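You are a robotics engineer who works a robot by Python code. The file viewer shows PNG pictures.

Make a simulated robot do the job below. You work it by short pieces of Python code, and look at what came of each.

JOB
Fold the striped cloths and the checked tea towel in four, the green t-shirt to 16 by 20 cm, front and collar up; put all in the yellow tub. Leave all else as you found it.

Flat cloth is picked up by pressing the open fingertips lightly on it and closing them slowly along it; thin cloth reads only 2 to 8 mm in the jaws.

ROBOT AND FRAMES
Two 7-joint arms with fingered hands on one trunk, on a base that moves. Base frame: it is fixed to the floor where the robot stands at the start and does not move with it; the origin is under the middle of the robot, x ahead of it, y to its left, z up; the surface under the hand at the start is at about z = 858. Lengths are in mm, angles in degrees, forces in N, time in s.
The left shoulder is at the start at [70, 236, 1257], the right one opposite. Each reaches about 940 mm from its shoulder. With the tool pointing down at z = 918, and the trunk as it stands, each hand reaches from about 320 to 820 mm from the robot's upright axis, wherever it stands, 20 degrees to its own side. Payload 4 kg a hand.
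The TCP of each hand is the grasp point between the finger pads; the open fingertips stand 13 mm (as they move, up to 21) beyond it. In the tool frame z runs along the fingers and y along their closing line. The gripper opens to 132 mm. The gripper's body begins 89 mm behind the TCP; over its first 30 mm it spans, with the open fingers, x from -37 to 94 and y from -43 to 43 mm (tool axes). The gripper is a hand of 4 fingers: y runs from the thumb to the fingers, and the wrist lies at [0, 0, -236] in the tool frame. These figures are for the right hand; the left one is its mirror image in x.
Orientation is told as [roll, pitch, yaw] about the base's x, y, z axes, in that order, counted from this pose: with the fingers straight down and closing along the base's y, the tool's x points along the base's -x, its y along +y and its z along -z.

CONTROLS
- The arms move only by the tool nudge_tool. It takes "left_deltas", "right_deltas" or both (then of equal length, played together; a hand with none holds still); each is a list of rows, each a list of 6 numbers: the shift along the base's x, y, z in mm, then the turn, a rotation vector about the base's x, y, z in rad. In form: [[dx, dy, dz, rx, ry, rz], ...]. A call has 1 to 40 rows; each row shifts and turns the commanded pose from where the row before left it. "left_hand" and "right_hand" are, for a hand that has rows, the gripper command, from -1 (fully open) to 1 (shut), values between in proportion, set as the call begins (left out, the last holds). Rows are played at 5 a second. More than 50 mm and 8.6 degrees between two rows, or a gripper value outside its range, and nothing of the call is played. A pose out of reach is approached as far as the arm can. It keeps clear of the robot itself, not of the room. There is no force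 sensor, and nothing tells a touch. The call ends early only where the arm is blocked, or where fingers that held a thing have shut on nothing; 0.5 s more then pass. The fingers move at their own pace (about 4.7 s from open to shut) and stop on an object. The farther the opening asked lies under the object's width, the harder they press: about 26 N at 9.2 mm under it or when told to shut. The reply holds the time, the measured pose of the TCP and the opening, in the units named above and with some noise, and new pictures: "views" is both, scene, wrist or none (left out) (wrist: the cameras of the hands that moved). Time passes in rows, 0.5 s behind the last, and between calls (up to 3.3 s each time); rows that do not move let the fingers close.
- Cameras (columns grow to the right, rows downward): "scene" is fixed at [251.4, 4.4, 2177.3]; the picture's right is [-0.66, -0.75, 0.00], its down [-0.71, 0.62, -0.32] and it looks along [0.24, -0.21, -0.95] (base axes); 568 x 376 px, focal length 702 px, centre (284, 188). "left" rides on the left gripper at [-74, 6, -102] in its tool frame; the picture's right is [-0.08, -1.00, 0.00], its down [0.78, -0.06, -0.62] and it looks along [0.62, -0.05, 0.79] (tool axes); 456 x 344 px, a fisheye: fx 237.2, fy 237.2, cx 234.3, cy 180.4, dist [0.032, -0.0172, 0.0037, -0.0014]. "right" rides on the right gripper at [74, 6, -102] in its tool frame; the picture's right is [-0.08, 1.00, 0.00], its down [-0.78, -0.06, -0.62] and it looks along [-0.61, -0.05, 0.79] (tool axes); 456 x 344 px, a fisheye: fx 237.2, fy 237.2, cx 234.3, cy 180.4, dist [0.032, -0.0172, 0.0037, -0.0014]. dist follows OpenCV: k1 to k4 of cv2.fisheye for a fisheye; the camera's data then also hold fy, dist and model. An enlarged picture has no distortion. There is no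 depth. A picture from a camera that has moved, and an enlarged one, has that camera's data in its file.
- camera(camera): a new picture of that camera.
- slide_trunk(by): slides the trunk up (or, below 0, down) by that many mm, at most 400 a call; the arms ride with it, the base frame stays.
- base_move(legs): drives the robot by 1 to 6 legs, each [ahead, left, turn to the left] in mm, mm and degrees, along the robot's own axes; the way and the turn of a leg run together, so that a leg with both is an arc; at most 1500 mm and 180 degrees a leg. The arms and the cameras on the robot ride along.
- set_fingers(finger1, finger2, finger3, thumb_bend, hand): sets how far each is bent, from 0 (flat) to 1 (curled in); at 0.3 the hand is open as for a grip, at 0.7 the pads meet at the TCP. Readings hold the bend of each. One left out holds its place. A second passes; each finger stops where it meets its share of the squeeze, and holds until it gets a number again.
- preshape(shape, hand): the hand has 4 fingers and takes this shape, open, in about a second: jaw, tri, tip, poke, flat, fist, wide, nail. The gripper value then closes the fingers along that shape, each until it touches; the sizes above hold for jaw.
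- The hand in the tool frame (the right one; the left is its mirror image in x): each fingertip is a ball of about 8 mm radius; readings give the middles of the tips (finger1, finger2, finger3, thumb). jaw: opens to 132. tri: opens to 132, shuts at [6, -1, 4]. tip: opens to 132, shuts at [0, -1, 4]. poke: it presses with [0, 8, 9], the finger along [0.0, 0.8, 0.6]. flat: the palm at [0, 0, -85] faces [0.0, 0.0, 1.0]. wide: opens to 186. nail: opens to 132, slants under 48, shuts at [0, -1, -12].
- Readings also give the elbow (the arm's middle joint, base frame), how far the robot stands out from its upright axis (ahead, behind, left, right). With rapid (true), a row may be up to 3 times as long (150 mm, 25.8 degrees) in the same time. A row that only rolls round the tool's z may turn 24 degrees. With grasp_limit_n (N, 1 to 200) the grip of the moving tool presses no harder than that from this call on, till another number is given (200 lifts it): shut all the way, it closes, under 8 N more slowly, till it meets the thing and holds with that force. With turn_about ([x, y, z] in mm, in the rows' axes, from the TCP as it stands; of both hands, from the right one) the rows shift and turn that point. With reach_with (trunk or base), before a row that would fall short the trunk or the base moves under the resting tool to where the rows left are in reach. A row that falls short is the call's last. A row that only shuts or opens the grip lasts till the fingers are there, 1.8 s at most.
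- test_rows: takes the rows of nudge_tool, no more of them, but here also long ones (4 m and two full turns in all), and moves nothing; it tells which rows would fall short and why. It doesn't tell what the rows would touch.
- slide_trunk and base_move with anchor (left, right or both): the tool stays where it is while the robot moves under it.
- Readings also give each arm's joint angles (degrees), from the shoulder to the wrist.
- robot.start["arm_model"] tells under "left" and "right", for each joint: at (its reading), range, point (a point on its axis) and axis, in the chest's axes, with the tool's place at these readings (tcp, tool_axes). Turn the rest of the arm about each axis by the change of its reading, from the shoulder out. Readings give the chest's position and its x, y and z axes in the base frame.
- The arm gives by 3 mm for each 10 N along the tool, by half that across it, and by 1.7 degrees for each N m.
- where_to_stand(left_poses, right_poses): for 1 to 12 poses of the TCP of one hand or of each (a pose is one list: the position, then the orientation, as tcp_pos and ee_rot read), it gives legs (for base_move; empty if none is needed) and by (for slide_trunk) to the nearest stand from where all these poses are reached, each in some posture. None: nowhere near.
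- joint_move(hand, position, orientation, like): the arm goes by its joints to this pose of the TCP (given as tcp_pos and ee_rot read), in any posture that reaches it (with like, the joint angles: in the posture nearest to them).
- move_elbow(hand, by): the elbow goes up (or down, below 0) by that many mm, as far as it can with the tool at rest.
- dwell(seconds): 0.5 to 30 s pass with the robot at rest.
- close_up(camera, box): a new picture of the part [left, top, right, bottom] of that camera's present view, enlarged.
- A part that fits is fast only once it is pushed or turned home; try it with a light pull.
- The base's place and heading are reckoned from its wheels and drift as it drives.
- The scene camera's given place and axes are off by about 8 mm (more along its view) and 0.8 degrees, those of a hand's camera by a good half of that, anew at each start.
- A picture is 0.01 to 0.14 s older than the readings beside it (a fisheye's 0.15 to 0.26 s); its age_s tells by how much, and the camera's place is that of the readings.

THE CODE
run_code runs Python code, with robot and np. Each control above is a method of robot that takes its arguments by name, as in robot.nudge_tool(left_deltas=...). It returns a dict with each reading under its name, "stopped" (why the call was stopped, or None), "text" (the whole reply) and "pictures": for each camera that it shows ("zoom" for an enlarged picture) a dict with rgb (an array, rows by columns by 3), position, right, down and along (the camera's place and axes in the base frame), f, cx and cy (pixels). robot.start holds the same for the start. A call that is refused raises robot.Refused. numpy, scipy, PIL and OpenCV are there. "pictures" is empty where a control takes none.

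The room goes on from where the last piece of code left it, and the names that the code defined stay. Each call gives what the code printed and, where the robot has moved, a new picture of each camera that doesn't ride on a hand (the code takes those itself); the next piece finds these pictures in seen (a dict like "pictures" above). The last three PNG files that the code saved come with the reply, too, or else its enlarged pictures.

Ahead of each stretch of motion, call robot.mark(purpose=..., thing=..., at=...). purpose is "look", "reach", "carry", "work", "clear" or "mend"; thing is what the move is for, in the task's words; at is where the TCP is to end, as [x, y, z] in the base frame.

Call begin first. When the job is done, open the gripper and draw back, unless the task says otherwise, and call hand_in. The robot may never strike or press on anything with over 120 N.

Request:
begin()

```text
The code runs in /workdir/runs/start0.
time: 0.0
left_tcp_pos: [482.6, -31.8, 1042.7]
left_ee_rot: [0.1, 0.2, -0.1]
left_width: 131.9
left_shape: jaw
left_bend: [0.3, 0.3, 0.3, 0.3]
left_fingertips: [[-22.5, 73.8, 5.0], [-0.5, 74.5, 5.1], [22.5, 74.1, 5.1], [0.3, -76.3, 4.0]]
left_joint angles: [118.8, 5.2, -108.2, 96.3, -71.5, 26.9, -89.2]
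left_elbow: [380.2, 237.0, 1416.0]
right_tcp_pos: [381.7, -439.2, 1114.7]
right_ee_rot: [0.3, 0.1, 0.2]
right_width: 131.9
right_shape: jaw
right_bend: [0.3, 0.3, 0.3, 0.3]
right_fingertips: [[22.7, 74.3, 4.2], [-0.4, 74.6, 4.8], [-23.6, 73.7, 5.2], [0.0, -75.5, 3.9]]
right_joint angles: [1.8, 128.1, 3.4, 121.8, -71.5, 34.4, 38.0]
right_elbow: [95.0, -508.2, 1473.0]
trunk travel left (down, up): [-736.0, 204.0]
robot x, y, heading: [-2.0, 1.6, -0.1]
stands out: [580.0, 290.0, 300.0, 590.0]
chest position: [3.8, -2.2, 1256.2]
chest axes: [[1.0, 0.0, -0.0029], [0.0, 1.0, 0.0017], [0.0029, -0.0017, 1.0]]
at 0 s; pictures: scene
```

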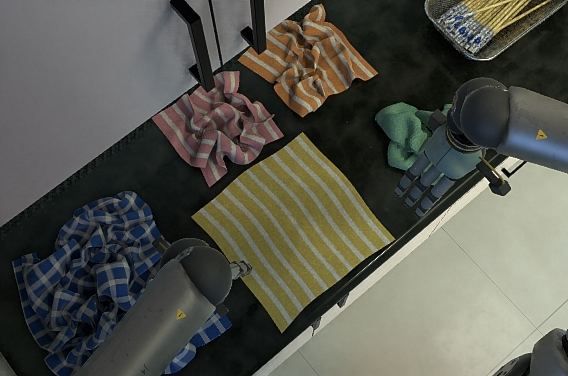

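```python
from PIL import Image
import json
print(robot.start.keys())
for k,v in robot.start.items():
    if k not in ('pictures','text'): print(k, v)
def save(p,name,scale=1):
    im=Image.fromarray(p['rgb'])
    if scale!=1: im=im.resize((int(im.width*scale),int(im.height*scale)),Image.LANCZOS)
    im.save(name)
ps={}
for c in ['scene','left','right']:
    r=robot.camera(camera=c)
    p=r['pictures'][c]; ps[c]=p
    print(c,{k:v for k,v in p.items() if k!='rgb'})
    save(p,c+'.png',2)
```

```text
dict_keys(['stopped', 'text', 'time', 'left_tcp_pos', 'left_ee_rot', 'left_width', 'left_shape', 'left_bend', 'left_fingertips', 'left_joint angles', 'left_elbow', 'right_tcp_pos', 'right_ee_rot', 'right_width', 'right_shape', 'right_bend', 'right_fingertips', 'right_joint angles', 'right_elbow', 'trunk travel left (down, up)', 'robot x, y, heading', 'stands out', 'chest position', 'chest axes', 'pictures', 'arm_model'])
stopped None
time 0.0
left_tcp_pos [482.6, -31.8, 1042.7]
left_ee_rot [0.1, 0.2, -0.1]
left_width 131.9
left_shape jaw
left_bend [0.3, 0.3, 0.3, 0.3]
left_fingertips [[-22.5, 73.8, 5.0], [-0.5, 74.5, 5.1], [22.5, 74.1, 5.1], [0.3, -76.3, 4.0]]
left_joint angles [118.8, 5.2, -108.2, 96.3, -71.5, 26.9, -89.2]
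left_elbow [380.2, 237.0, 1416.0]
right_tcp_pos [381.7, -439.2, 1114.7]
right_ee_rot [0.3, 0.1, 0.2]
right_width 131.9
right_shape jaw
right_bend [0.3, 0.3, 0.3, 0.3]
right_fingertips [[22.7, 74.3, 4.2], [-0.4, 74.6, 4.8], [-23.6, 73.7, 5.2], [0.0, -75.5, 3.9]]
right_joint angles [1.8, 128.1, 3.4, 121.8, -71.5, 34.4, 38.0]
right_elbow [95.0, -508.2, 1473.0]
trunk travel left (down, up) [-736.0, 204.0]
robot x, y, heading [-2.0, 1.6, -0.1]
stands out [580.0, 290.0, 300.0, 590.0]
chest position [3.8, -2.2, 1256.2]
chest axes [[1.0, 0.0, -0.0029], [0.0, 1.0, 0.0017], [0.0029, -0.0017, 1.0]]
arm_model {'left': {'at': [118.81, 5.16, -108.2, 96.26, -71.47, 26.93, -89.22], 'range': [[-66.0, 170.0], [-23.0, 147.0], [-147.0, 147.0], [2.0, 144.0], [-84.0, 84.0], [-115.0, 115.0], [-172.0, 172.0]], 'point': [[66.3, 164.4, 0.2], [66.3, 237.6, 0.1], [157.1, 247.1, 50.3], [376.1, 239.4, 160.4], [440.4, -27.4, 95.8], [476.0, -28.0, 25.9], [476.1, -28.1, -29.1]], 'axis': [[0.0, -1.0, 0.0017], [-0.4844, 0.0015, 0.8748], [-0.8713, -0.0907, -0.4823], [0.4356, 0.3096, -0.8452], [-0.8907, 0.013, -0.4543], [0.0155, 0.9999, -0.0017], [-0.0016, 0.0017, 1.0]], 'slides': [False, False, False, False, False, False, False], 'tcp': [476.4, -28.4, -210.5], 'tool_axes': [[-1.0, 0.0018, -0.0016], [0.0018, 1.0, -0.0017], [0.0016, -0.0017, -1.0]]}, 'right': {'at': [1.76, 128.07, 3.36, 121.8, -71.47, 34.45, 38.01], 'range': [[-66.0, 170.0], [-23.0, 147.0], [-147.0, 147.0], [2.0, 144.0], [-84.0, 84.0], [-115.0, 115.0], [-172.0, 172.0]], 'point': [[66.3, -160.1, 0.7], [66.3, -233.4, 0.9], [64.2, -315.3, 65.2], [90.4, -505.3, 217.9], [346.6, -401.0, 163.5], [374.3, -435.8, 98.8], [374.5, -435.7, 43.8]], 'axis': [[0.0, -1.0, 0.0017], [-0.9994, -0.0001, -0.0336], [-0.0207, -0.7862, 0.6176], [-0.085, 0.6169, 0.7824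], [0.5072, -0.6491, 0.5669], [0.7861, 0.618, 0.0043], [0.0043, 0.0015, -1.0]], 'slides': [False, False, False, False, False, False, False], 'tcp': [375.3, -435.5, -137.5], 'tool_axes': [[-1.0, -0.0029, -0.0043], [-0.0029, 1.0, 0.0014], [0.0043, 0.0015, -1.0]]}}
scene {'position': array([ 251.4,    4.4, 2177.3]), 'right': array([-0.6588, -0.7523,  0.    ]), 'down': array([-0.7131,  0.6245, -0.3186]), 'along': array([ 0.2397, -0.2099, -0.9479]), 'f': 701.6, 'cx': 284.0, 'cy': 188.0, 'age_s': 0.106}
left {'position': array([ 556.3,  -26.3, 1143.5]), 'right': array([ 0.0743, -0.9972, -0.0025]), 'down': array([-0.7828, -0.0599,  0.6194]), 'along': array([-0.6178, -0.0442, -0.7851]), 'f': 237.2, 'cx': 234.3, 'cy': 180.4, 'fy': 237.2, 'dist': array([ 0.032 , -0.0172,  0.0037, -0.0014]), 'model': 'fisheye', 'age_s': 0.202}
right {'position': array([ 307.9, -434.2, 1217.2]), 'right': array([0.0759, 0.9971, 0.0051]), 'down': array([ 0.7857, -0.063 ,  0.6154]), 'along': array([ 0.6139, -0.0427, -0.7882]), 'f': 237.2, 'cx': 234.3, 'cy': 180.4, 'fy': 237.2, 'dist': array([ 0.032 , -0.0172,  0.0037, -0.0014]), 'model': 'fisheye', 'age_s': 0.191}
at 0 s; pictures: scene.png, left.png, right.png
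```

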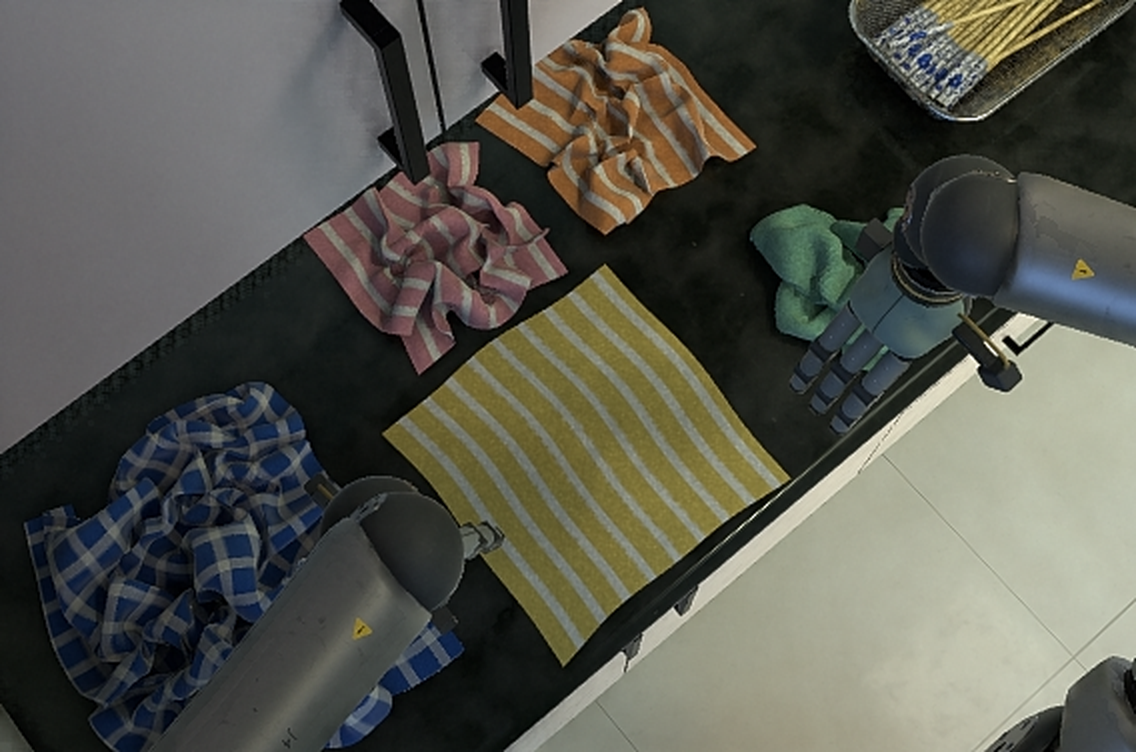

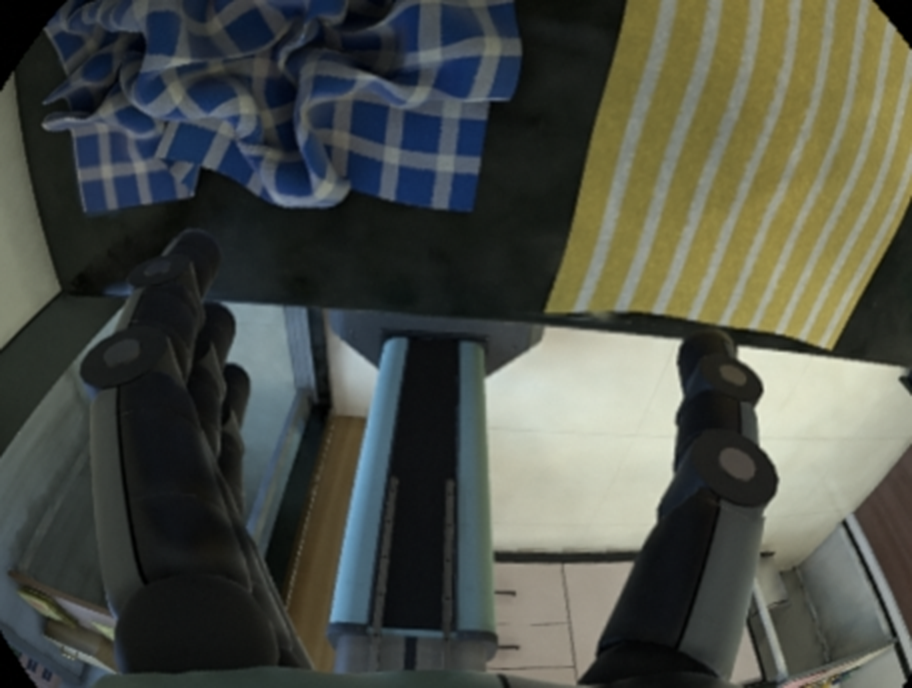

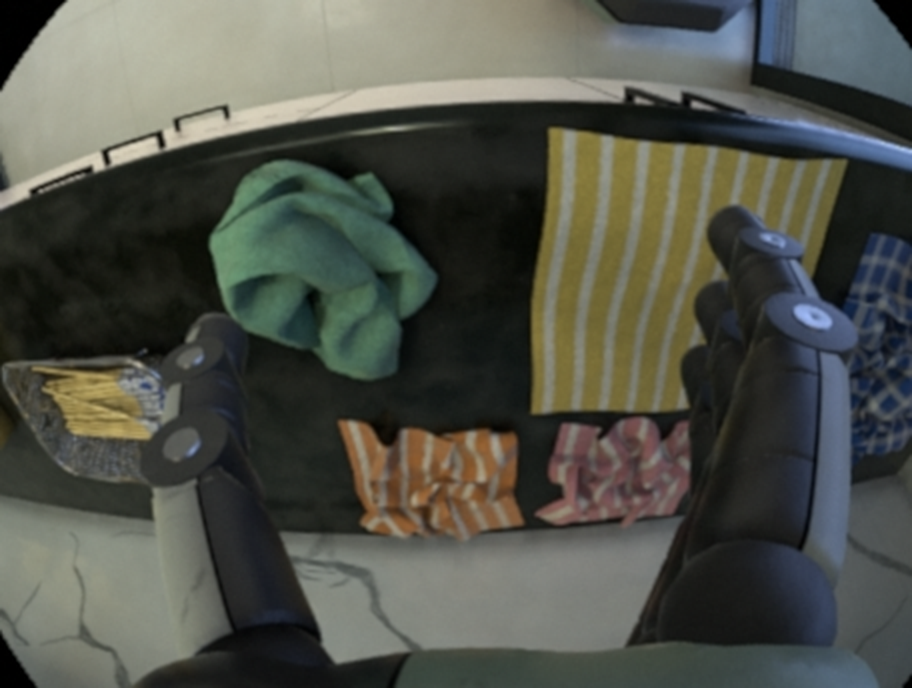

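```python
import cv2
from PIL import ImageDraw
def ray(p,u,v):
    u=np.asarray(u,float); v=np.asarray(v,float)
    x=(u-p['cx'])/p['f']; y=(v-p['cy'])/p.get('fy',p['f'])
    if p.get('model')=='fisheye':
        td=np.sqrt(x*x+y*y); k=p['dist']; t=td.copy()
        for _ in range(12):
            t2=t*t
            fv=t*(1+k[0]*t2+k[1]*t2**2+k[2]*t2**3+k[3]*t2**4)-td
            dv=1+3*k[0]*t2+5*k[1]*t2**2+7*k[2]*t2**3+9*k[3]*t2**4
            t=t-fv/dv
        s=np.sin(t)/np.maximum(td,1e-9)
        c=np.stack([x*s,y*s,np.cos(t)],-1)
    else:
        c=np.stack([x,y,np.ones_like(x)],-1)
    M=np.array([p['right'],p['down'],p['along']])
    d=c@M
    return d/np.linalg.norm(d,axis=-1,keepdims=True)
def hit(p,u,v,z=858):
    d=ray(p,u,v); o=np.array(p['position'])
    t=(z-o[2])/d[...,2]
    return o+d*t[...,None]
def proj(p,P):
    P=np.asarray(P,float); M=np.array([p['right'],p['down'],p['along']])
    c=(P-np.array(p['position']))@M.T
    if p.get('model')=='fisheye':
        r=np.hypot(c[...,0],c[...,1]); t=np.arctan2(r,c[...,2]); k=p['dist']; t2=t*t
        td=t*(1+k[0]*t2+k[1]*t2**2+k[2]*t2**3+k[3]*t2**4)
        td=np.where(t>1.45,10,td)
        s=td/np.maximum(r,1e-9)
        return np.stack([p['cx']+p['f']*c[...,0]*s,p['cy']+p.get('fy',p['f'])*c[...,1]*s],-1)
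    zz=np.where(c[...,2]>1,c[...,2],1e-3)
    return np.stack([p['cx']+p['f']*c[...,0]/zz,p['cy']+p['f']*c[...,1]/zz],-1)
def ortho(p,x0,x1,y0,y1,s=1.0,z=858,name=None,grid=50,gain=1.0,marks=None):
    # picture: up=+x, left=+y
    xs=np.arange(x1,x0,-1/s); ys=np.arange(y1,y0,-1/s)
    X,Y=np.meshgrid(xs,ys,indexing='ij')
    uv=proj(p,np.stack([X,Y,np.full_like(X,z)],-1)).astype(np.float32)
    im=cv2.remap(p['rgb'],uv[...,0],uv[...,1],cv2.INTER_CUBIC)
    if gain!=1: im=(255*(im/255.)**(1/gain)).astype(np.uint8)
    raw=im.copy()
    I=Image.fromarray(im); d=ImageDraw.Draw(I,'RGBA')
    if grid:
        for x in range(int(np.ceil(x0/grid))*grid,int(x1)+1,grid):
            d.line([(0,(x1-x)*s),(I.width,(x1-x)*s)],fill=(255,255,255,55)); d.text((2,(x1-x)*s),str(x),fill=(255,255,0,255))
        for y in range(int(np.ceil(y0/grid))*grid,int(y1)+1,grid):
            d.line([((y1-y)*s,0),((y1-y)*s,I.height)],fill=(255,255,255,55)); d.text(((y1-y)*s+2,2),str(y),fill=(0,255,255,255))
    for m in (marks or []):
        a,b=(y1-m[1])*s,(x1-m[0])*s
        d.ellipse([a-3,b-3,a+3,b+3],outline=(255,0,0,255),width=2)
    if name: I.save(name)
    return raw
ortho(ps['scene'],250,1000,-900,450,1.0,name='o1.png',gain=1.4)
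ortho(ps['right'],150,1000,-1500,450,0.75,name='o2.png',gain=1.4,grid=100)
r=robot.close_up(camera='right',box=[0,120,110,260]); z=r['pictures']['zoom']; print({k:v for k,v in z.items() if k!='rgb'}, z['rgb'].shape)
Image.fromarray((255*(z['rgb']/255.)**.7).astype(np.uint8)).save('z.png')
```

```text
{'position': array([ 307.9, -434.2, 1217.2]), 'right': array([0.0759, 0.9971, 0.0051]), 'down': array([ 0.7857, -0.063 ,  0.6154]), 'along': array([ 0.6139, -0.0427, -0.7882]), 'f': 461.4, 'cx': 720.1, 'cy': 195.7, 'age_s': 0.191} (456, 456, 3)
at 0 s; pictures: o1.png, o2.png, z.png
```

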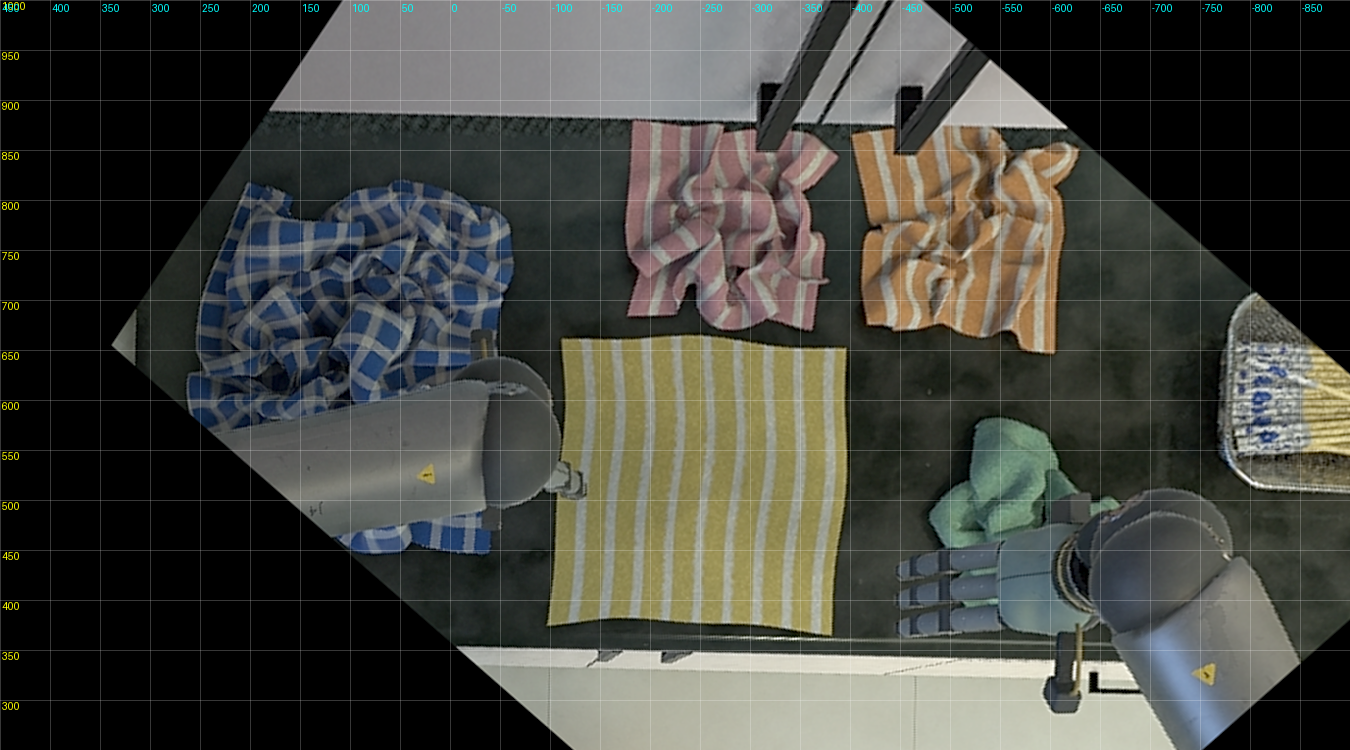

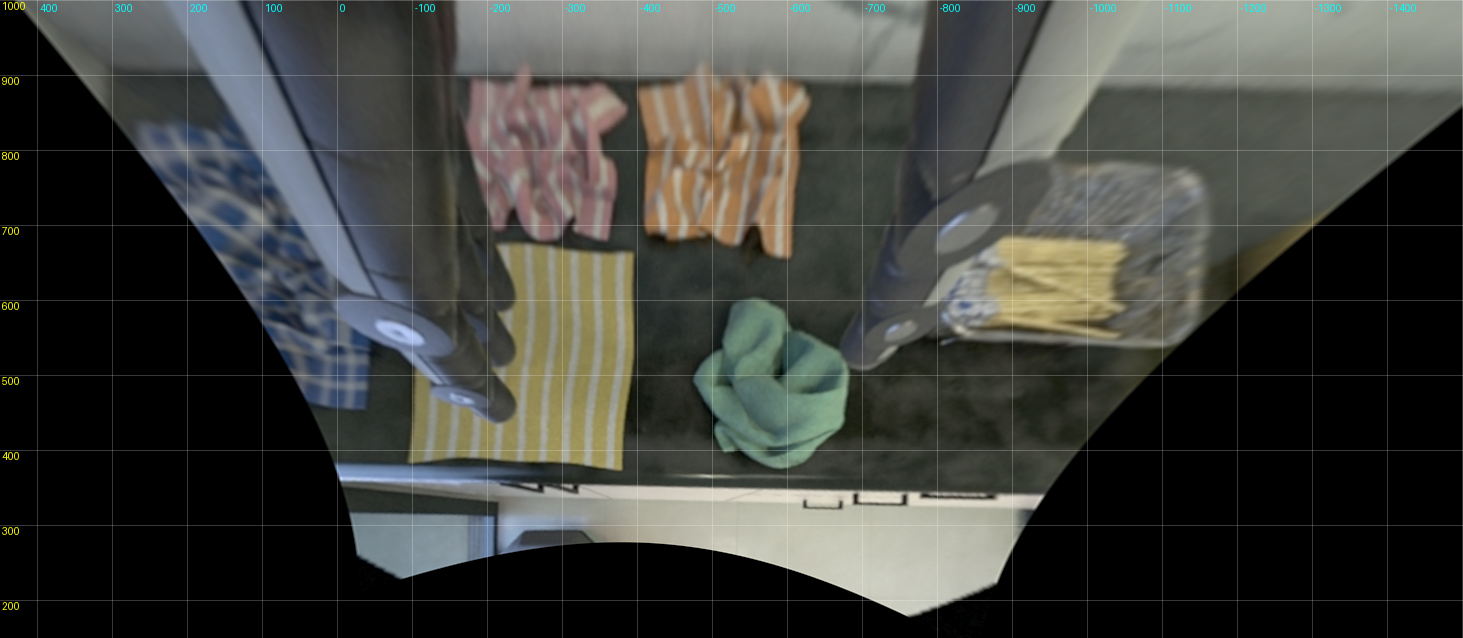

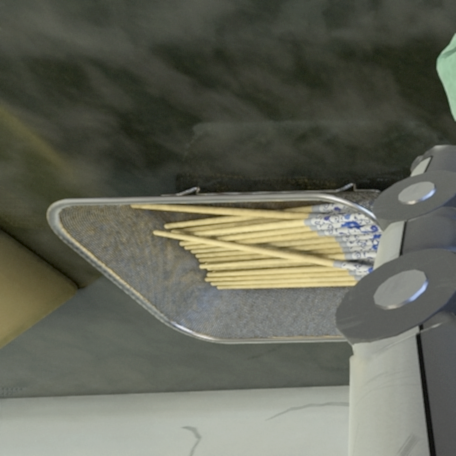

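```python
def zoom(cam,box,name=None,g=0.75,scale=1):
    r=robot.close_up(camera=cam,box=[int(b) for b in box]); z=r['pictures']['zoom']
    if name:
        im=Image.fromarray((255*(z['rgb']/255.)**g).astype(np.uint8))
        if scale!=1: im=im.resize((int(im.width*scale),int(im.height*scale)),Image.LANCZOS)
        im.save(name)
    return z
z1=zoom('right',[95,70,230,200],'z1.png',scale=2); print(z1['rgb'].shape)
z2=zoom('scene',[140,0,390,195],'z2.png',scale=2); print(z2['rgb'].shape)
z3=zoom('scene',[0,180,240,376],'z3.png',scale=2); print(z3['rgb'].shape)
```

```text
(456, 456, 3)
(376, 568, 3)
(376, 568, 3)
at 0 s; pictures: z1.png, z2.png, z3.png
```

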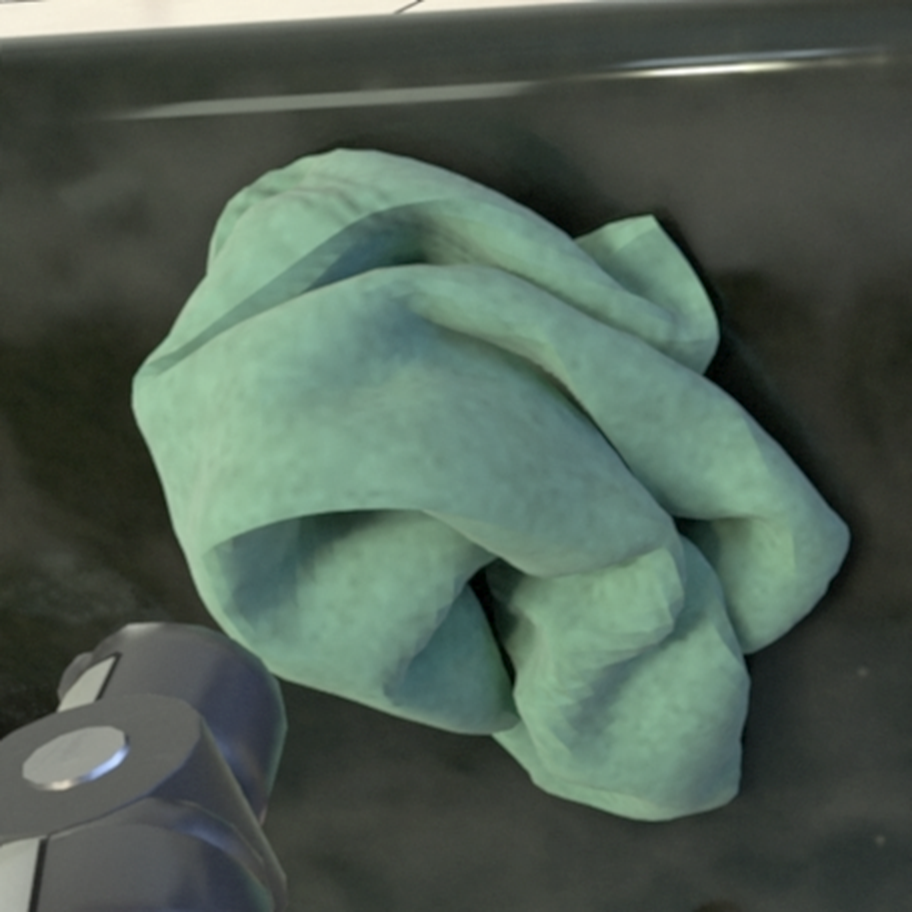

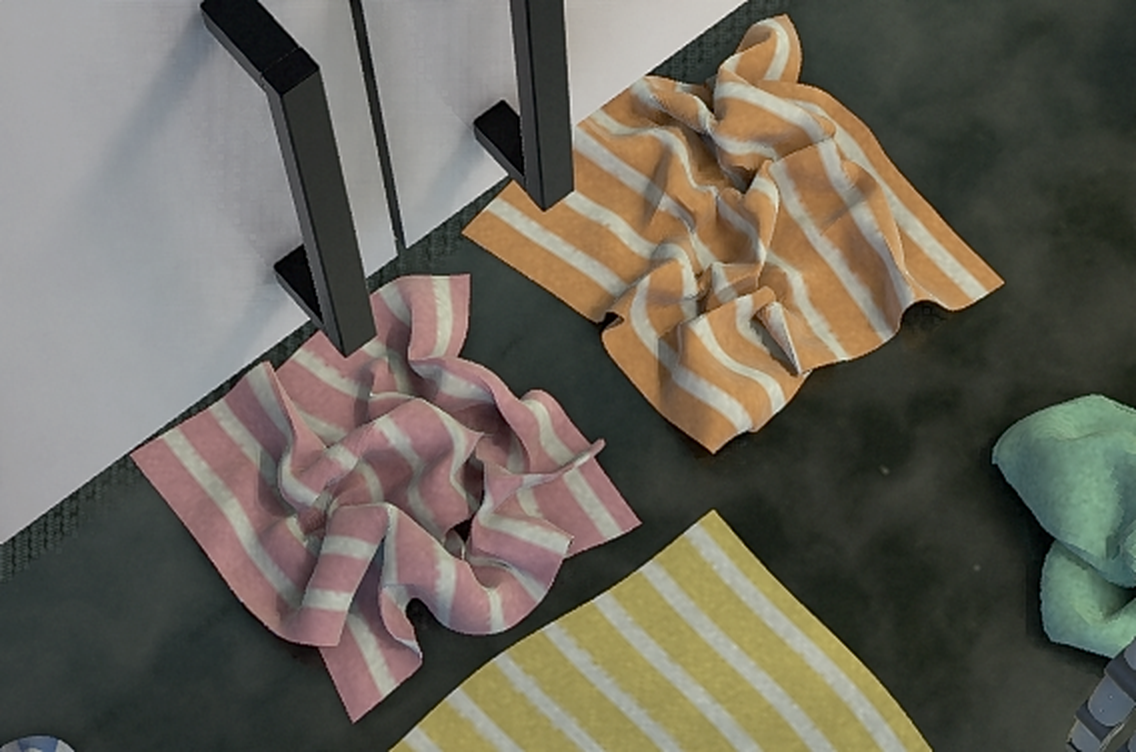

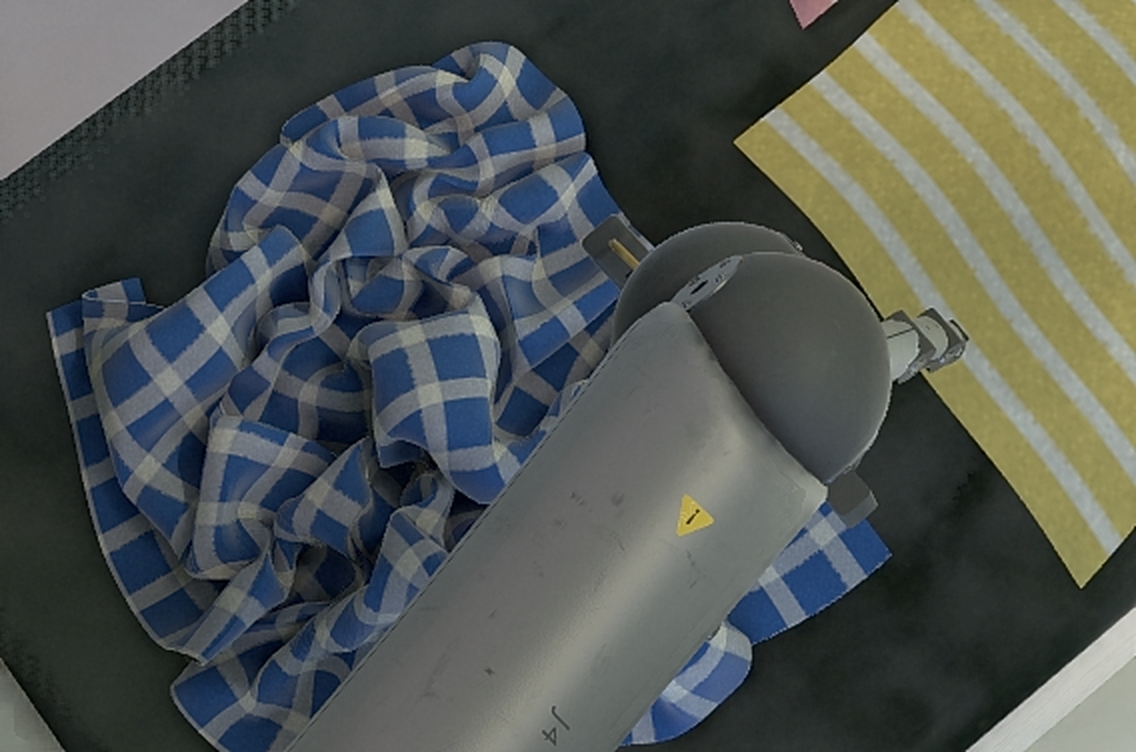

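```python
from scipy.spatial.transform import Rotation as Rot, Slerp
def mosaic(x0,x1,y0,y1,s=1.5,z=858,name=None,grid=50,gain=1.4,cam='scene',tile=None,marks=None,fix=None,ret=False):
    p0=robot.camera(camera=cam)['pictures'][cam]
    H,W=p0['rgb'].shape[:2]
    xs=np.arange(x1,x0,-1/s); ys=np.arange(y1,y0,-1/s)
    X,Y=np.meshgrid(xs,ys,indexing='ij'); P=np.stack([X,Y,np.full_like(X,z)],-1)
    fx=fix or (lambda q:q)
    uv0=proj(fx(p0),P)
    out=cv2.remap(p0['rgb'],uv0[...,0].astype(np.float32),uv0[...,1].astype(np.float32),cv2.INTER_CUBIC)
    ok=(uv0[...,0]>=0)&(uv0[...,0]<W)&(uv0[...,1]>=0)&(uv0[...,1]<H)
    if tile is None: tile=(190,126) if cam=='scene' else (150,150)
    tw,th=tile
    u0,u1=uv0[...,0][ok].min(),uv0[...,0][ok].max(); v0,v1=uv0[...,1][ok].min(),uv0[...,1][ok].max()
    nu=max(1,int(np.ceil((u1-u0)/(tw-6)))); nv=max(1,int(np.ceil((v1-v0)/(th-6))))
    for i in range(nu):
        for j in range(nv):
            a=u0+(u1-u0)*i/nu; b=u0+(u1-u0)*(i+1)/nu; c=v0+(v1-v0)*j/nv; d=v0+(v1-v0)*(j+1)/nv
            m=ok&(uv0[...,0]>=a)&(uv0[...,0]<=b)&(uv0[...,1]>=c)&(uv0[...,1]<=d)
            if m.sum()<200: continue
            zp=zoom(cam,[max(0,a-3),max(0,c-3),min(W,b+4),min(H,d+4)])
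            uv=proj(fx(zp),P).astype(np.float32)
            h,w=zp['rgb'].shape[:2]
            m&=(uv[...,0]>=0)&(uv[...,0]<=w-1)&(uv[...,1]>=0)&(uv[...,1]<=h-1)
            t=cv2.remap(zp['rgb'],uv[...,0],uv[...,1],cv2.INTER_CUBIC)
            out[m]=t[m]
    im=(255*(out/255.)**(1/gain)).astype(np.uint8)
    I=Image.fromarray(im); d=ImageDraw.Draw(I,'RGBA')
    if grid:
        for x in range(int(np.ceil(x0/grid))*grid,int(x1)+1,grid):
            d.line([(0,(x1-x)*s),(I.width,(x1-x)*s)],fill=(255,255,255,45)); d.text((2,(x1-x)*s),str(x),fill=(255,255,0,255))
        for y in range(int(np.ceil(y0/grid))*grid,int(y1)+1,grid):
            d.line([((y1-y)*s,0),((y1-y)*s,I.height)],fill=(255,255,255,45)); d.text(((y1-y)*s+2,2),str(y),fill=(0,255,255,255))
    for m in (marks or []):
        a,b=(y1-m[1])*s,(x1-m[0])*s
        d.ellipse([a-3,b-3,a+3,b+3],outline=(255,0,0,255),width=2)
    if name: I.save(name)
    if ret: return out
mosaic(330,920,-800,330,1.3,name='m.png')
AM=robot.start['arm_model']
R0=np.diag([-1.,1,-1])
def Rm(rpy): return Rot.from_euler('xyz',rpy,degrees=True).as_matrix()@R0
def rpy_of(R): return Rot.from_matrix(R@R0.T).as_euler('xyz',degrees=True)
def fk(h,q):
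    m=AM[h]; R=np.eye(3); t=np.zeros(3); pts=[];axs=[]
    for i in range(7):
        a=np.array(m['axis'][i]); a=a/np.linalg.norm(a); p=np.array(m['point'][i])
        pts.append(R@p+t); axs.append(R@a)
        Ri=Rot.from_rotvec(a*np.radians(q[i]-m['at'][i])).as_matrix()
        t=R@(p-Ri@p)+t; R=R@Ri
    return R@np.array(m['tcp'])+t, R@np.array(m['tool_axes']).T, np.array(pts), np.array(axs)
for h in ['left','right']:
    print(h,fk(h,AM[h]['at'])[0]+robot.start['chest position'])
    print(np.round(fk(h,[0]*7)[2]),np.round(fk(h,[0]*7)[3],2),np.round(fk(h,[0]*7)[0]))
r=robot.test_rows(right_deltas=[[0,0,0,0,-0.8,0],[0,0,0,0,0,-0.6]])
print(r['text'])
```

```text
left [ 480.2  -30.6 1045.7]
[[  66.  164.    0.]
 [  66.  238.    0.]
 [  67.  237. -104.]
 [  99.  237. -347.]
 [  68.  237. -628.]
 [  68.  236. -706.]
 [  68.  236. -761.]] [[ 0. -1.  0.]
 [ 1.  0.  0.]
 [-0.  0.  1.]
 [ 0. -1.  0.]
 [ 1.  0.  0.]
 [-0. -1.  0.]
 [-0.  0.  1.]] [  69.  236. -942.]
right [ 379.1 -437.7 1118.7]
[[  66. -160.    1.]
 [  66. -233.    1.]
 [  67. -234. -103.]
 [  99. -234. -346.]
 [  68. -234. -627.]
 [  68. -235. -705.]
 [  69. -235. -760.]] [[ 0. -1.  0.]
 [-1. -0. -0.]
 [ 0. -0. -1.]
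 [ 0. -1.  0.]
 [-1. -0. -0.]
 [ 0. -1.  0.]
 [ 0. -0. -1.]] [  69. -235. -941.]
right hand would fall short: row 1, 2 (row 1: joint 4 at its end (1 is at the shoulder); short by 0.0 mm and 12.0 degrees; the last pose is in reach with the trunk moved by -200.0 mm; with reach_with the robot looks for a place from which the rows are in reach)
right fingertips at the last pose, as now bent (base frame): [[412.0, -370.0, 1096.0], [425.0, -379.0, 1112.0], [438.0, -388.0, 1129.0], [341.0, -502.0, 1113.0]]
at 0 s; pictures: scene, m.png
```

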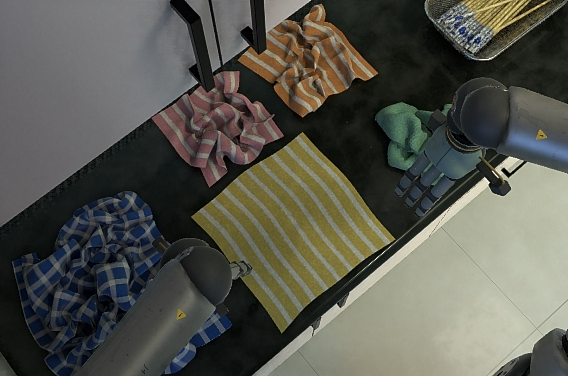

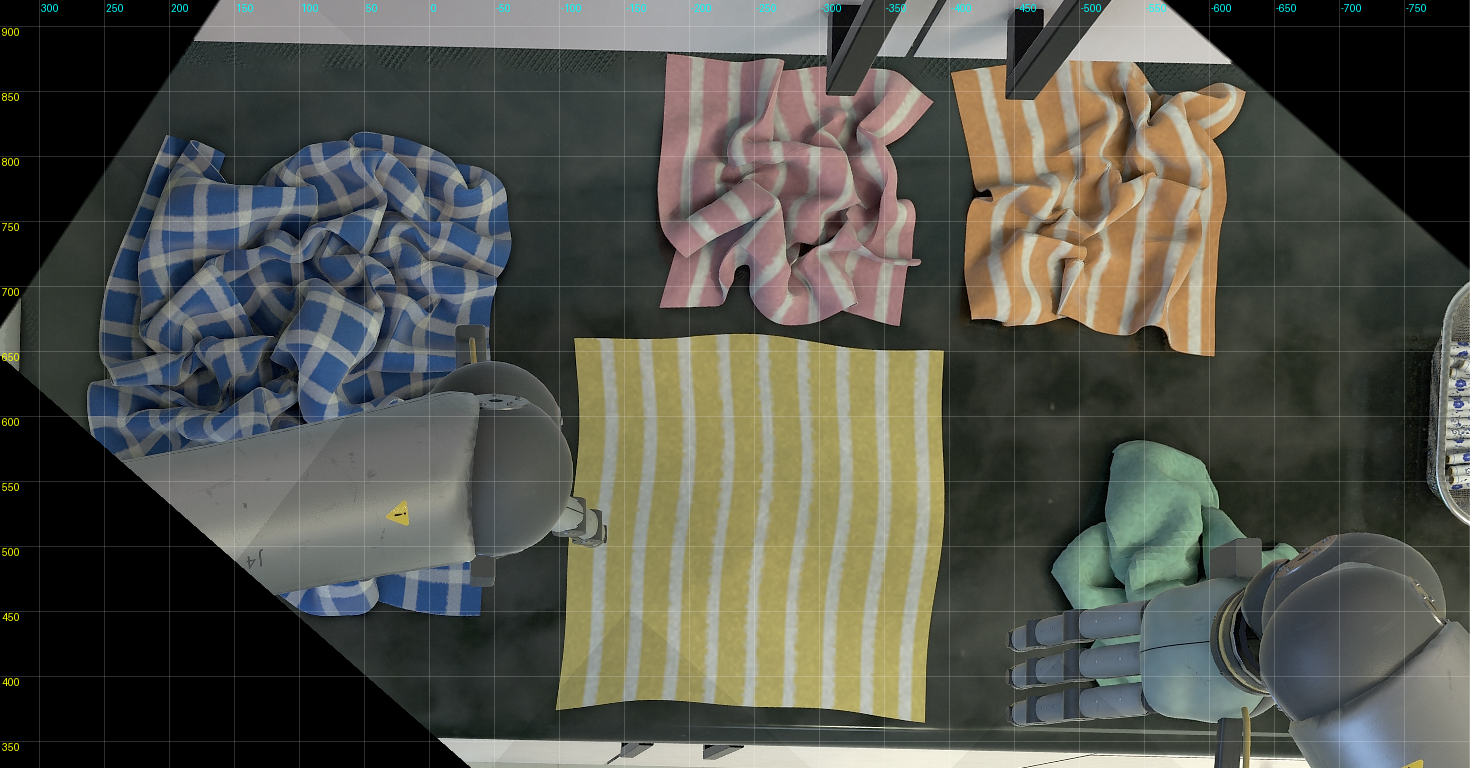

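```python
ST={'r':robot.start}
CMD={}
def sync(r=None,hands=('left','right')):
    r=r or ST['r']
    for h in hands: CMD[h]=[np.array(r[h+'_tcp_pos'],float),Rm(r[h+'_ee_rot'])]
sync()
CMD['left'][1]=Rm([0,0,0]); CMD['right'][1]=Rm([0,0,0])
def show(r,hands=('left','right')):
    ST['r']=r
    print('t',r['time'],'stopped:',r['stopped'],'base',r['robot x, y, heading'],'chest z',r['chest position'][2])
    for h in hands:
        print(' ',h,r[h+'_tcp_pos'],r[h+'_ee_rot'],'w',r[h+'_width'],'err',np.round(np.array(r[h+'_tcp_pos'])-CMD[h][0],1),'elb',np.round(r[h+'_elbow']),'q',np.round(r[h+'_joint angles']))
def asR(o): 
    o=np.asarray(o,float)
    return o if o.shape==(3,3) else Rm(o)
def rows_from(h,poses):
    p,R=CMD[h]; rows=[]
    for q,Q in poses:
        rows.append(list(np.asarray(q)-p)+list(Rot.from_matrix(Q@R.T).as_rotvec())); p,R=np.asarray(q,float),Q
    return [[float(x) for x in r] for r in rows]
from scipy.interpolate import PchipInterpolator
def plan(wps,v=35,w=6.5,n=None,ease=True):
    # wps: {hand:[(pos,ori or None),...]} same count per hand; smooth path through waypoints
    hs=list(wps); K=len(wps[hs[0]]); P={};Q={}
    for h in hs:
        P[h]=[CMD[h][0]];Q[h]=[CMD[h][1]]
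        for p,o in wps[h]:
            P[h].append(np.array(p,float)); Q[h].append(Q[h][-1] if o is None else asR(o))
    T=[0]
    for k in range(K):
        d=max(max(np.linalg.norm(P[h][k+1]-P[h][k])/v,np.degrees(Rot.from_matrix(Q[h][k+1]@Q[h][k].T).magnitude())/w) for h in hs)
        T.append(T[-1]+max(d,0.05))
    T=np.array(T)
    N=n or max(1,int(np.ceil(T[-1]+(1.5 if ease and T[-1]>1.5 else 0))))
    while True:
        wt=np.ones(N)
        if ease and N>=4: wt[0]=wt[-1]=0.4; wt[1]=wt[-2]=0.85
        s=np.clip(np.cumsum(wt)/wt.sum()*T[-1],0,T[-1])
        out={}
        for h in hs:
            pp=PchipInterpolator(T,np.array(P[h]))(s); qq=Slerp(T,Rot.from_matrix(np.array(Q[h])))(s).as_matrix()
            out[h]=list(zip(pp,qq))
        ok=all(np.linalg.norm(r[:3])<49 and np.linalg.norm(r[3:])<0.148 for h in hs for r in rows_from(h,out[h]))
        if ok: return out
        N+=1
def gcmd(wd): return float(np.clip(1-2*wd/132.,-1,1))
def play(poses,grip=None,views=None,quiet=False,**kw):
    hs=list(poses); N=len(poses[hs[0]]); i=0
    while i<N:
        a={}
        for h in hs:
            a[h+'_deltas']=rows_from(h,poses[h][i:i+40])
            if grip and h in grip and i==0: a[h+'_hand']=gcmd(grip[h])
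        if views and i+40>=N: a['views']=views
        r=robot.nudge_tool(**a,**kw)
        for h in hs: CMD[h]=[np.array(poses[h][min(i+40,N)-1][0],float),poses[h][min(i+40,N)-1][1]]
        i+=40
        if r['stopped']:
            print('STOPPED',r['text']); ST['r']=r; sync(r,hs); break
    ST['r']=r
    if not quiet: show(r,hs)
    return r
def test(poses):
    hs=list(poses)
    r=robot.test_rows(**{h+'_deltas':rows_from(h,poses[h][:40]) for h in hs})
    print('\n'.join(l for l in r['text'].split('\n') if 'fingertips' not in l and not l.startswith('at ')))
    return r
def go(wps,grip=None,v=35,w=6.5,n=None,views=None,ease=True,quiet=False,**kw):
    return play(plan(wps,v,w,n,ease),grip,views,quiet,**kw)
def base(legs,**kw):
    b0=np.array(ST['r']['robot x, y, heading']); 
    r=robot.base_move(legs=legs,**kw); ST['r']=r; sync(r); show(r); return r
test(plan({'right':[([500,-540,1130],[0,-45,-40])]}))
print(Rm([0,-45,-40]))
for y in (90,-90,0):
    print(y,robot.where_to_stand(left_poses=[[400,-120,870,0,0,y],[650,-130,870,0,0,y],[520,-125,1000,0,0,y]],right_poses=[[400,-370,870,0,0,y],[650,-380,870,0,0,y],[520,-375,1000,0,0,y]])['text'])
```

```text
every row is in reach
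[[-5.41675220e-01  6.42787610e-01  5.41675220e-01]
 [ 4.54519478e-01  7.66044443e-01 -4.54519478e-01]
 [-7.07106781e-01  2.77555756e-17 -7.07106781e-01]]
90 legs: [[75.0, -150.0, 0.0]]
by: 0.0
-90 legs: [[75.0, -75.0, 0.0]]
by: 0.0
0 legs: [[75.0, -150.0, 0.0]]
by: 0.0
at 0 s; pictures: scene
```

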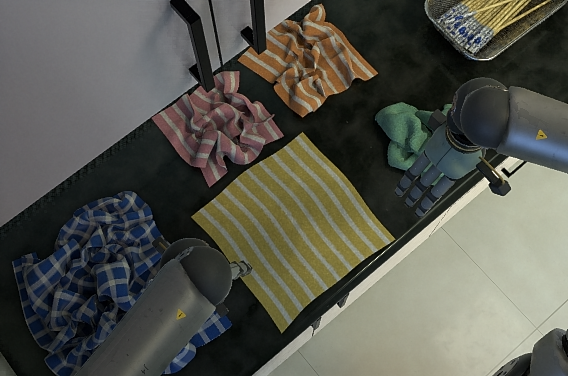

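```python
robot.mark(purpose='reach',thing='yellow striped cloth',at=[483,-277,1043])
base([[0,-245,0]])
robot.mark(purpose='look',thing='yellow tub',at=[490,-760,1150])
r=go({'right':[([490,-760,1150],[0,-45,-40])]})
p=robot.camera(camera='right')['pictures']['right']; ps['tub']=p; save(p,'right.png',2)
p=robot.camera(camera='left')['pictures']['left']; ps['l2']=p; save(p,'left.png',2)
print(robot.camera(camera='scene')['pictures']['scene']['position'])
```

```text
t 2.5 stopped: None base [-1.0, -241.4, 0.2] chest z 1256.3
  left [482.0, -274.9, 1042.9] [0.2, 0.3, -0.2] w 131.9 err [0. 0. 0.] elb [ 380.   -6. 1416.] q [ 119.    5. -108.   96.  -72.   27.  -89.]
  right [380.7, -682.4, 1114.6] [0.4, 0.1, 0.0] w 131.9 err [0. 0. 0.] elb [  94. -750. 1473.] q [  2. 128.   3. 122. -72.  34.  38.]
t 5.7 stopped: None base [-1.0, -241.3, 0.2] chest z 1256.3
  right [489.3, -758.4, 1150.9] [0.1, -44.9, -39.8] w 131.9 err [-0.7  1.6  0.9] elb [  89. -764. 1455.] q [  3. 124.   3. 131. -67. -16.  86.]
[ 251.4    4.4 2177.3]
at 6 s; pictures: scene, right.png, left.png
```

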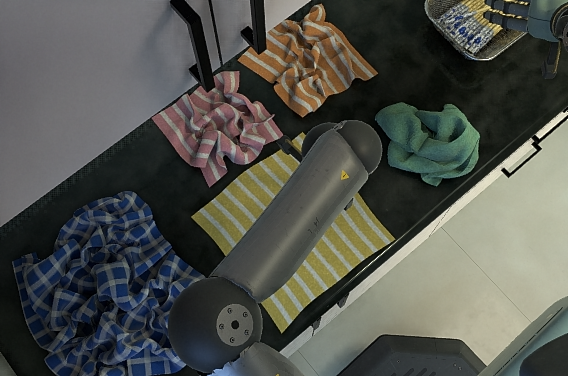

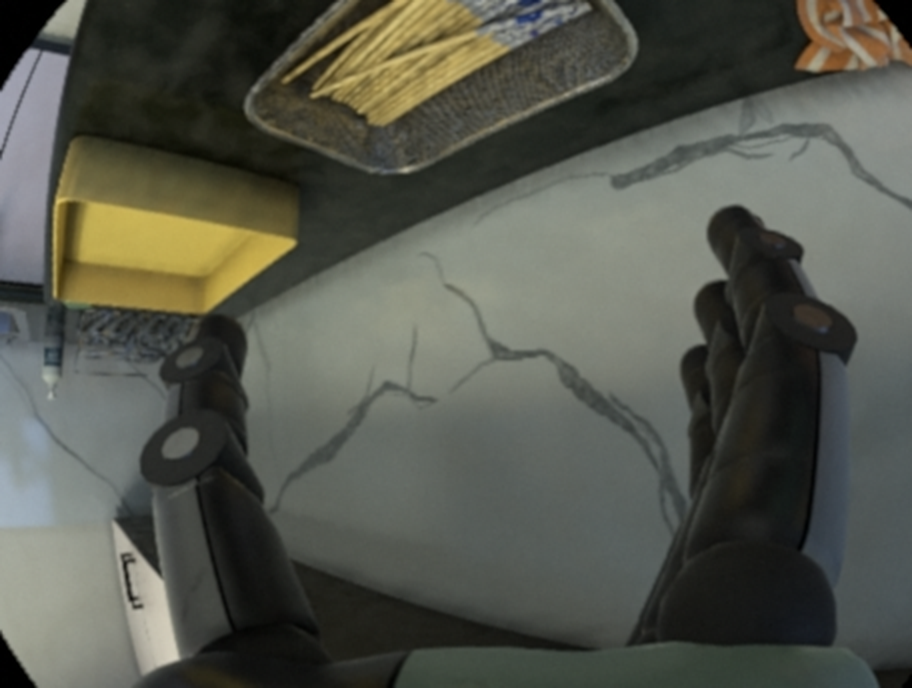

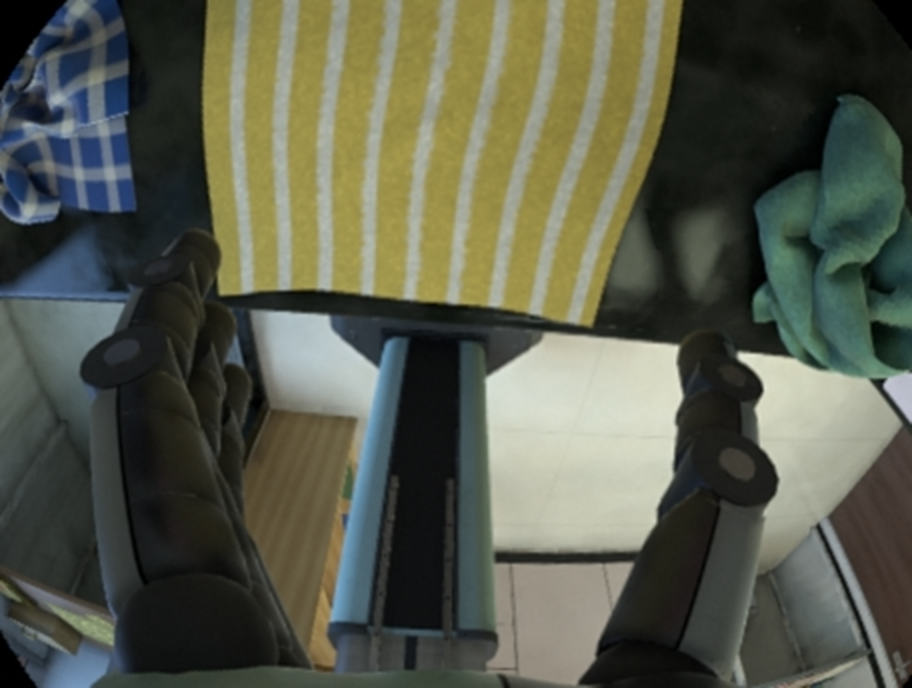

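```python
p=ps['tub']
print({k:v for k,v in p.items() if k!='rgb'})
def hitx(p,u,v,x):
    d=ray(p,u,v); o=np.array(p['position']); t=(x-o[0])/d[...,0]; return o+d*t[...,None]
for uv in [(520,130),(700,105),(400,195)]: print('wall foot',hit(p,uv[0]/2,uv[1]/2))
for uv in [(300,562),(450,615),(560,645)]: print('cab back',hitx(p,uv[0]/2,uv[1]/2,890))
for uv in [(75,138),(298,185)]: print('tub foot',hit(p,uv[0]/2,uv[1]/2))
for z in (920,940,960):
    print(z,[np.round(hit(p,uv[0]/2,uv[1]/2,z)) for uv in [(57,198),(297,242),(205,313),(53,300)]])
zt=zoom('right',[10,55,165,200],'z1.png',scale=2)
zc=zoom('right',[20,230,170,344],'z2.png',scale=2)
mosaic(330,920,-800,330,1.3,name='m.png')
```

```text
{'position': array([ 397.2, -674.6, 1171.3]), 'right': array([0.6805, 0.7306, 0.0562]), 'down': array([ 0.0531, -0.1256,  0.9907]), 'along': array([ 0.7308, -0.6712, -0.1243]), 'f': 237.2, 'cx': 234.3, 'cy': 180.4, 'fy': 237.2, 'dist': array([ 0.032 , -0.0172,  0.0037, -0.0014]), 'model': 'fisheye', 'age_s': 0.213}
wall foot [ 780.48695351 -928.89413064  858.        ]
wall foot [ 865.10141733 -743.56811112  858.        ]
wall foot [  782.42513271 -1140.4078593    858.        ]
cab back [  890.         -1700.77569214  1492.14344141]
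cab back [  890.         -1196.88190516  1478.21094719]
cab back [ 890.        -995.1665953 1475.381836 ]
tub foot [  356.16834503 -1206.46405984   858.        ]
tub foot [  650.95349426 -1194.49044907   858.        ]
920 [array([  351., -1238.,   920.]), array([  676., -1238.,   920.]), array([  681., -1707.,   920.]), array([  342., -1725.,   920.])]
940 [array([  355., -1193.,   940.]), array([  654., -1193.,   940.]), array([  659., -1624.,   940.]), array([  346., -1642.,   940.])]
960 [array([  359., -1148.,   960.]), array([  632., -1148.,   960.]), array([  636., -1542.,   960.]), array([  351., -1558.,   960.])]
at 6 s; pictures: z1.png, z2.png, m.png
```

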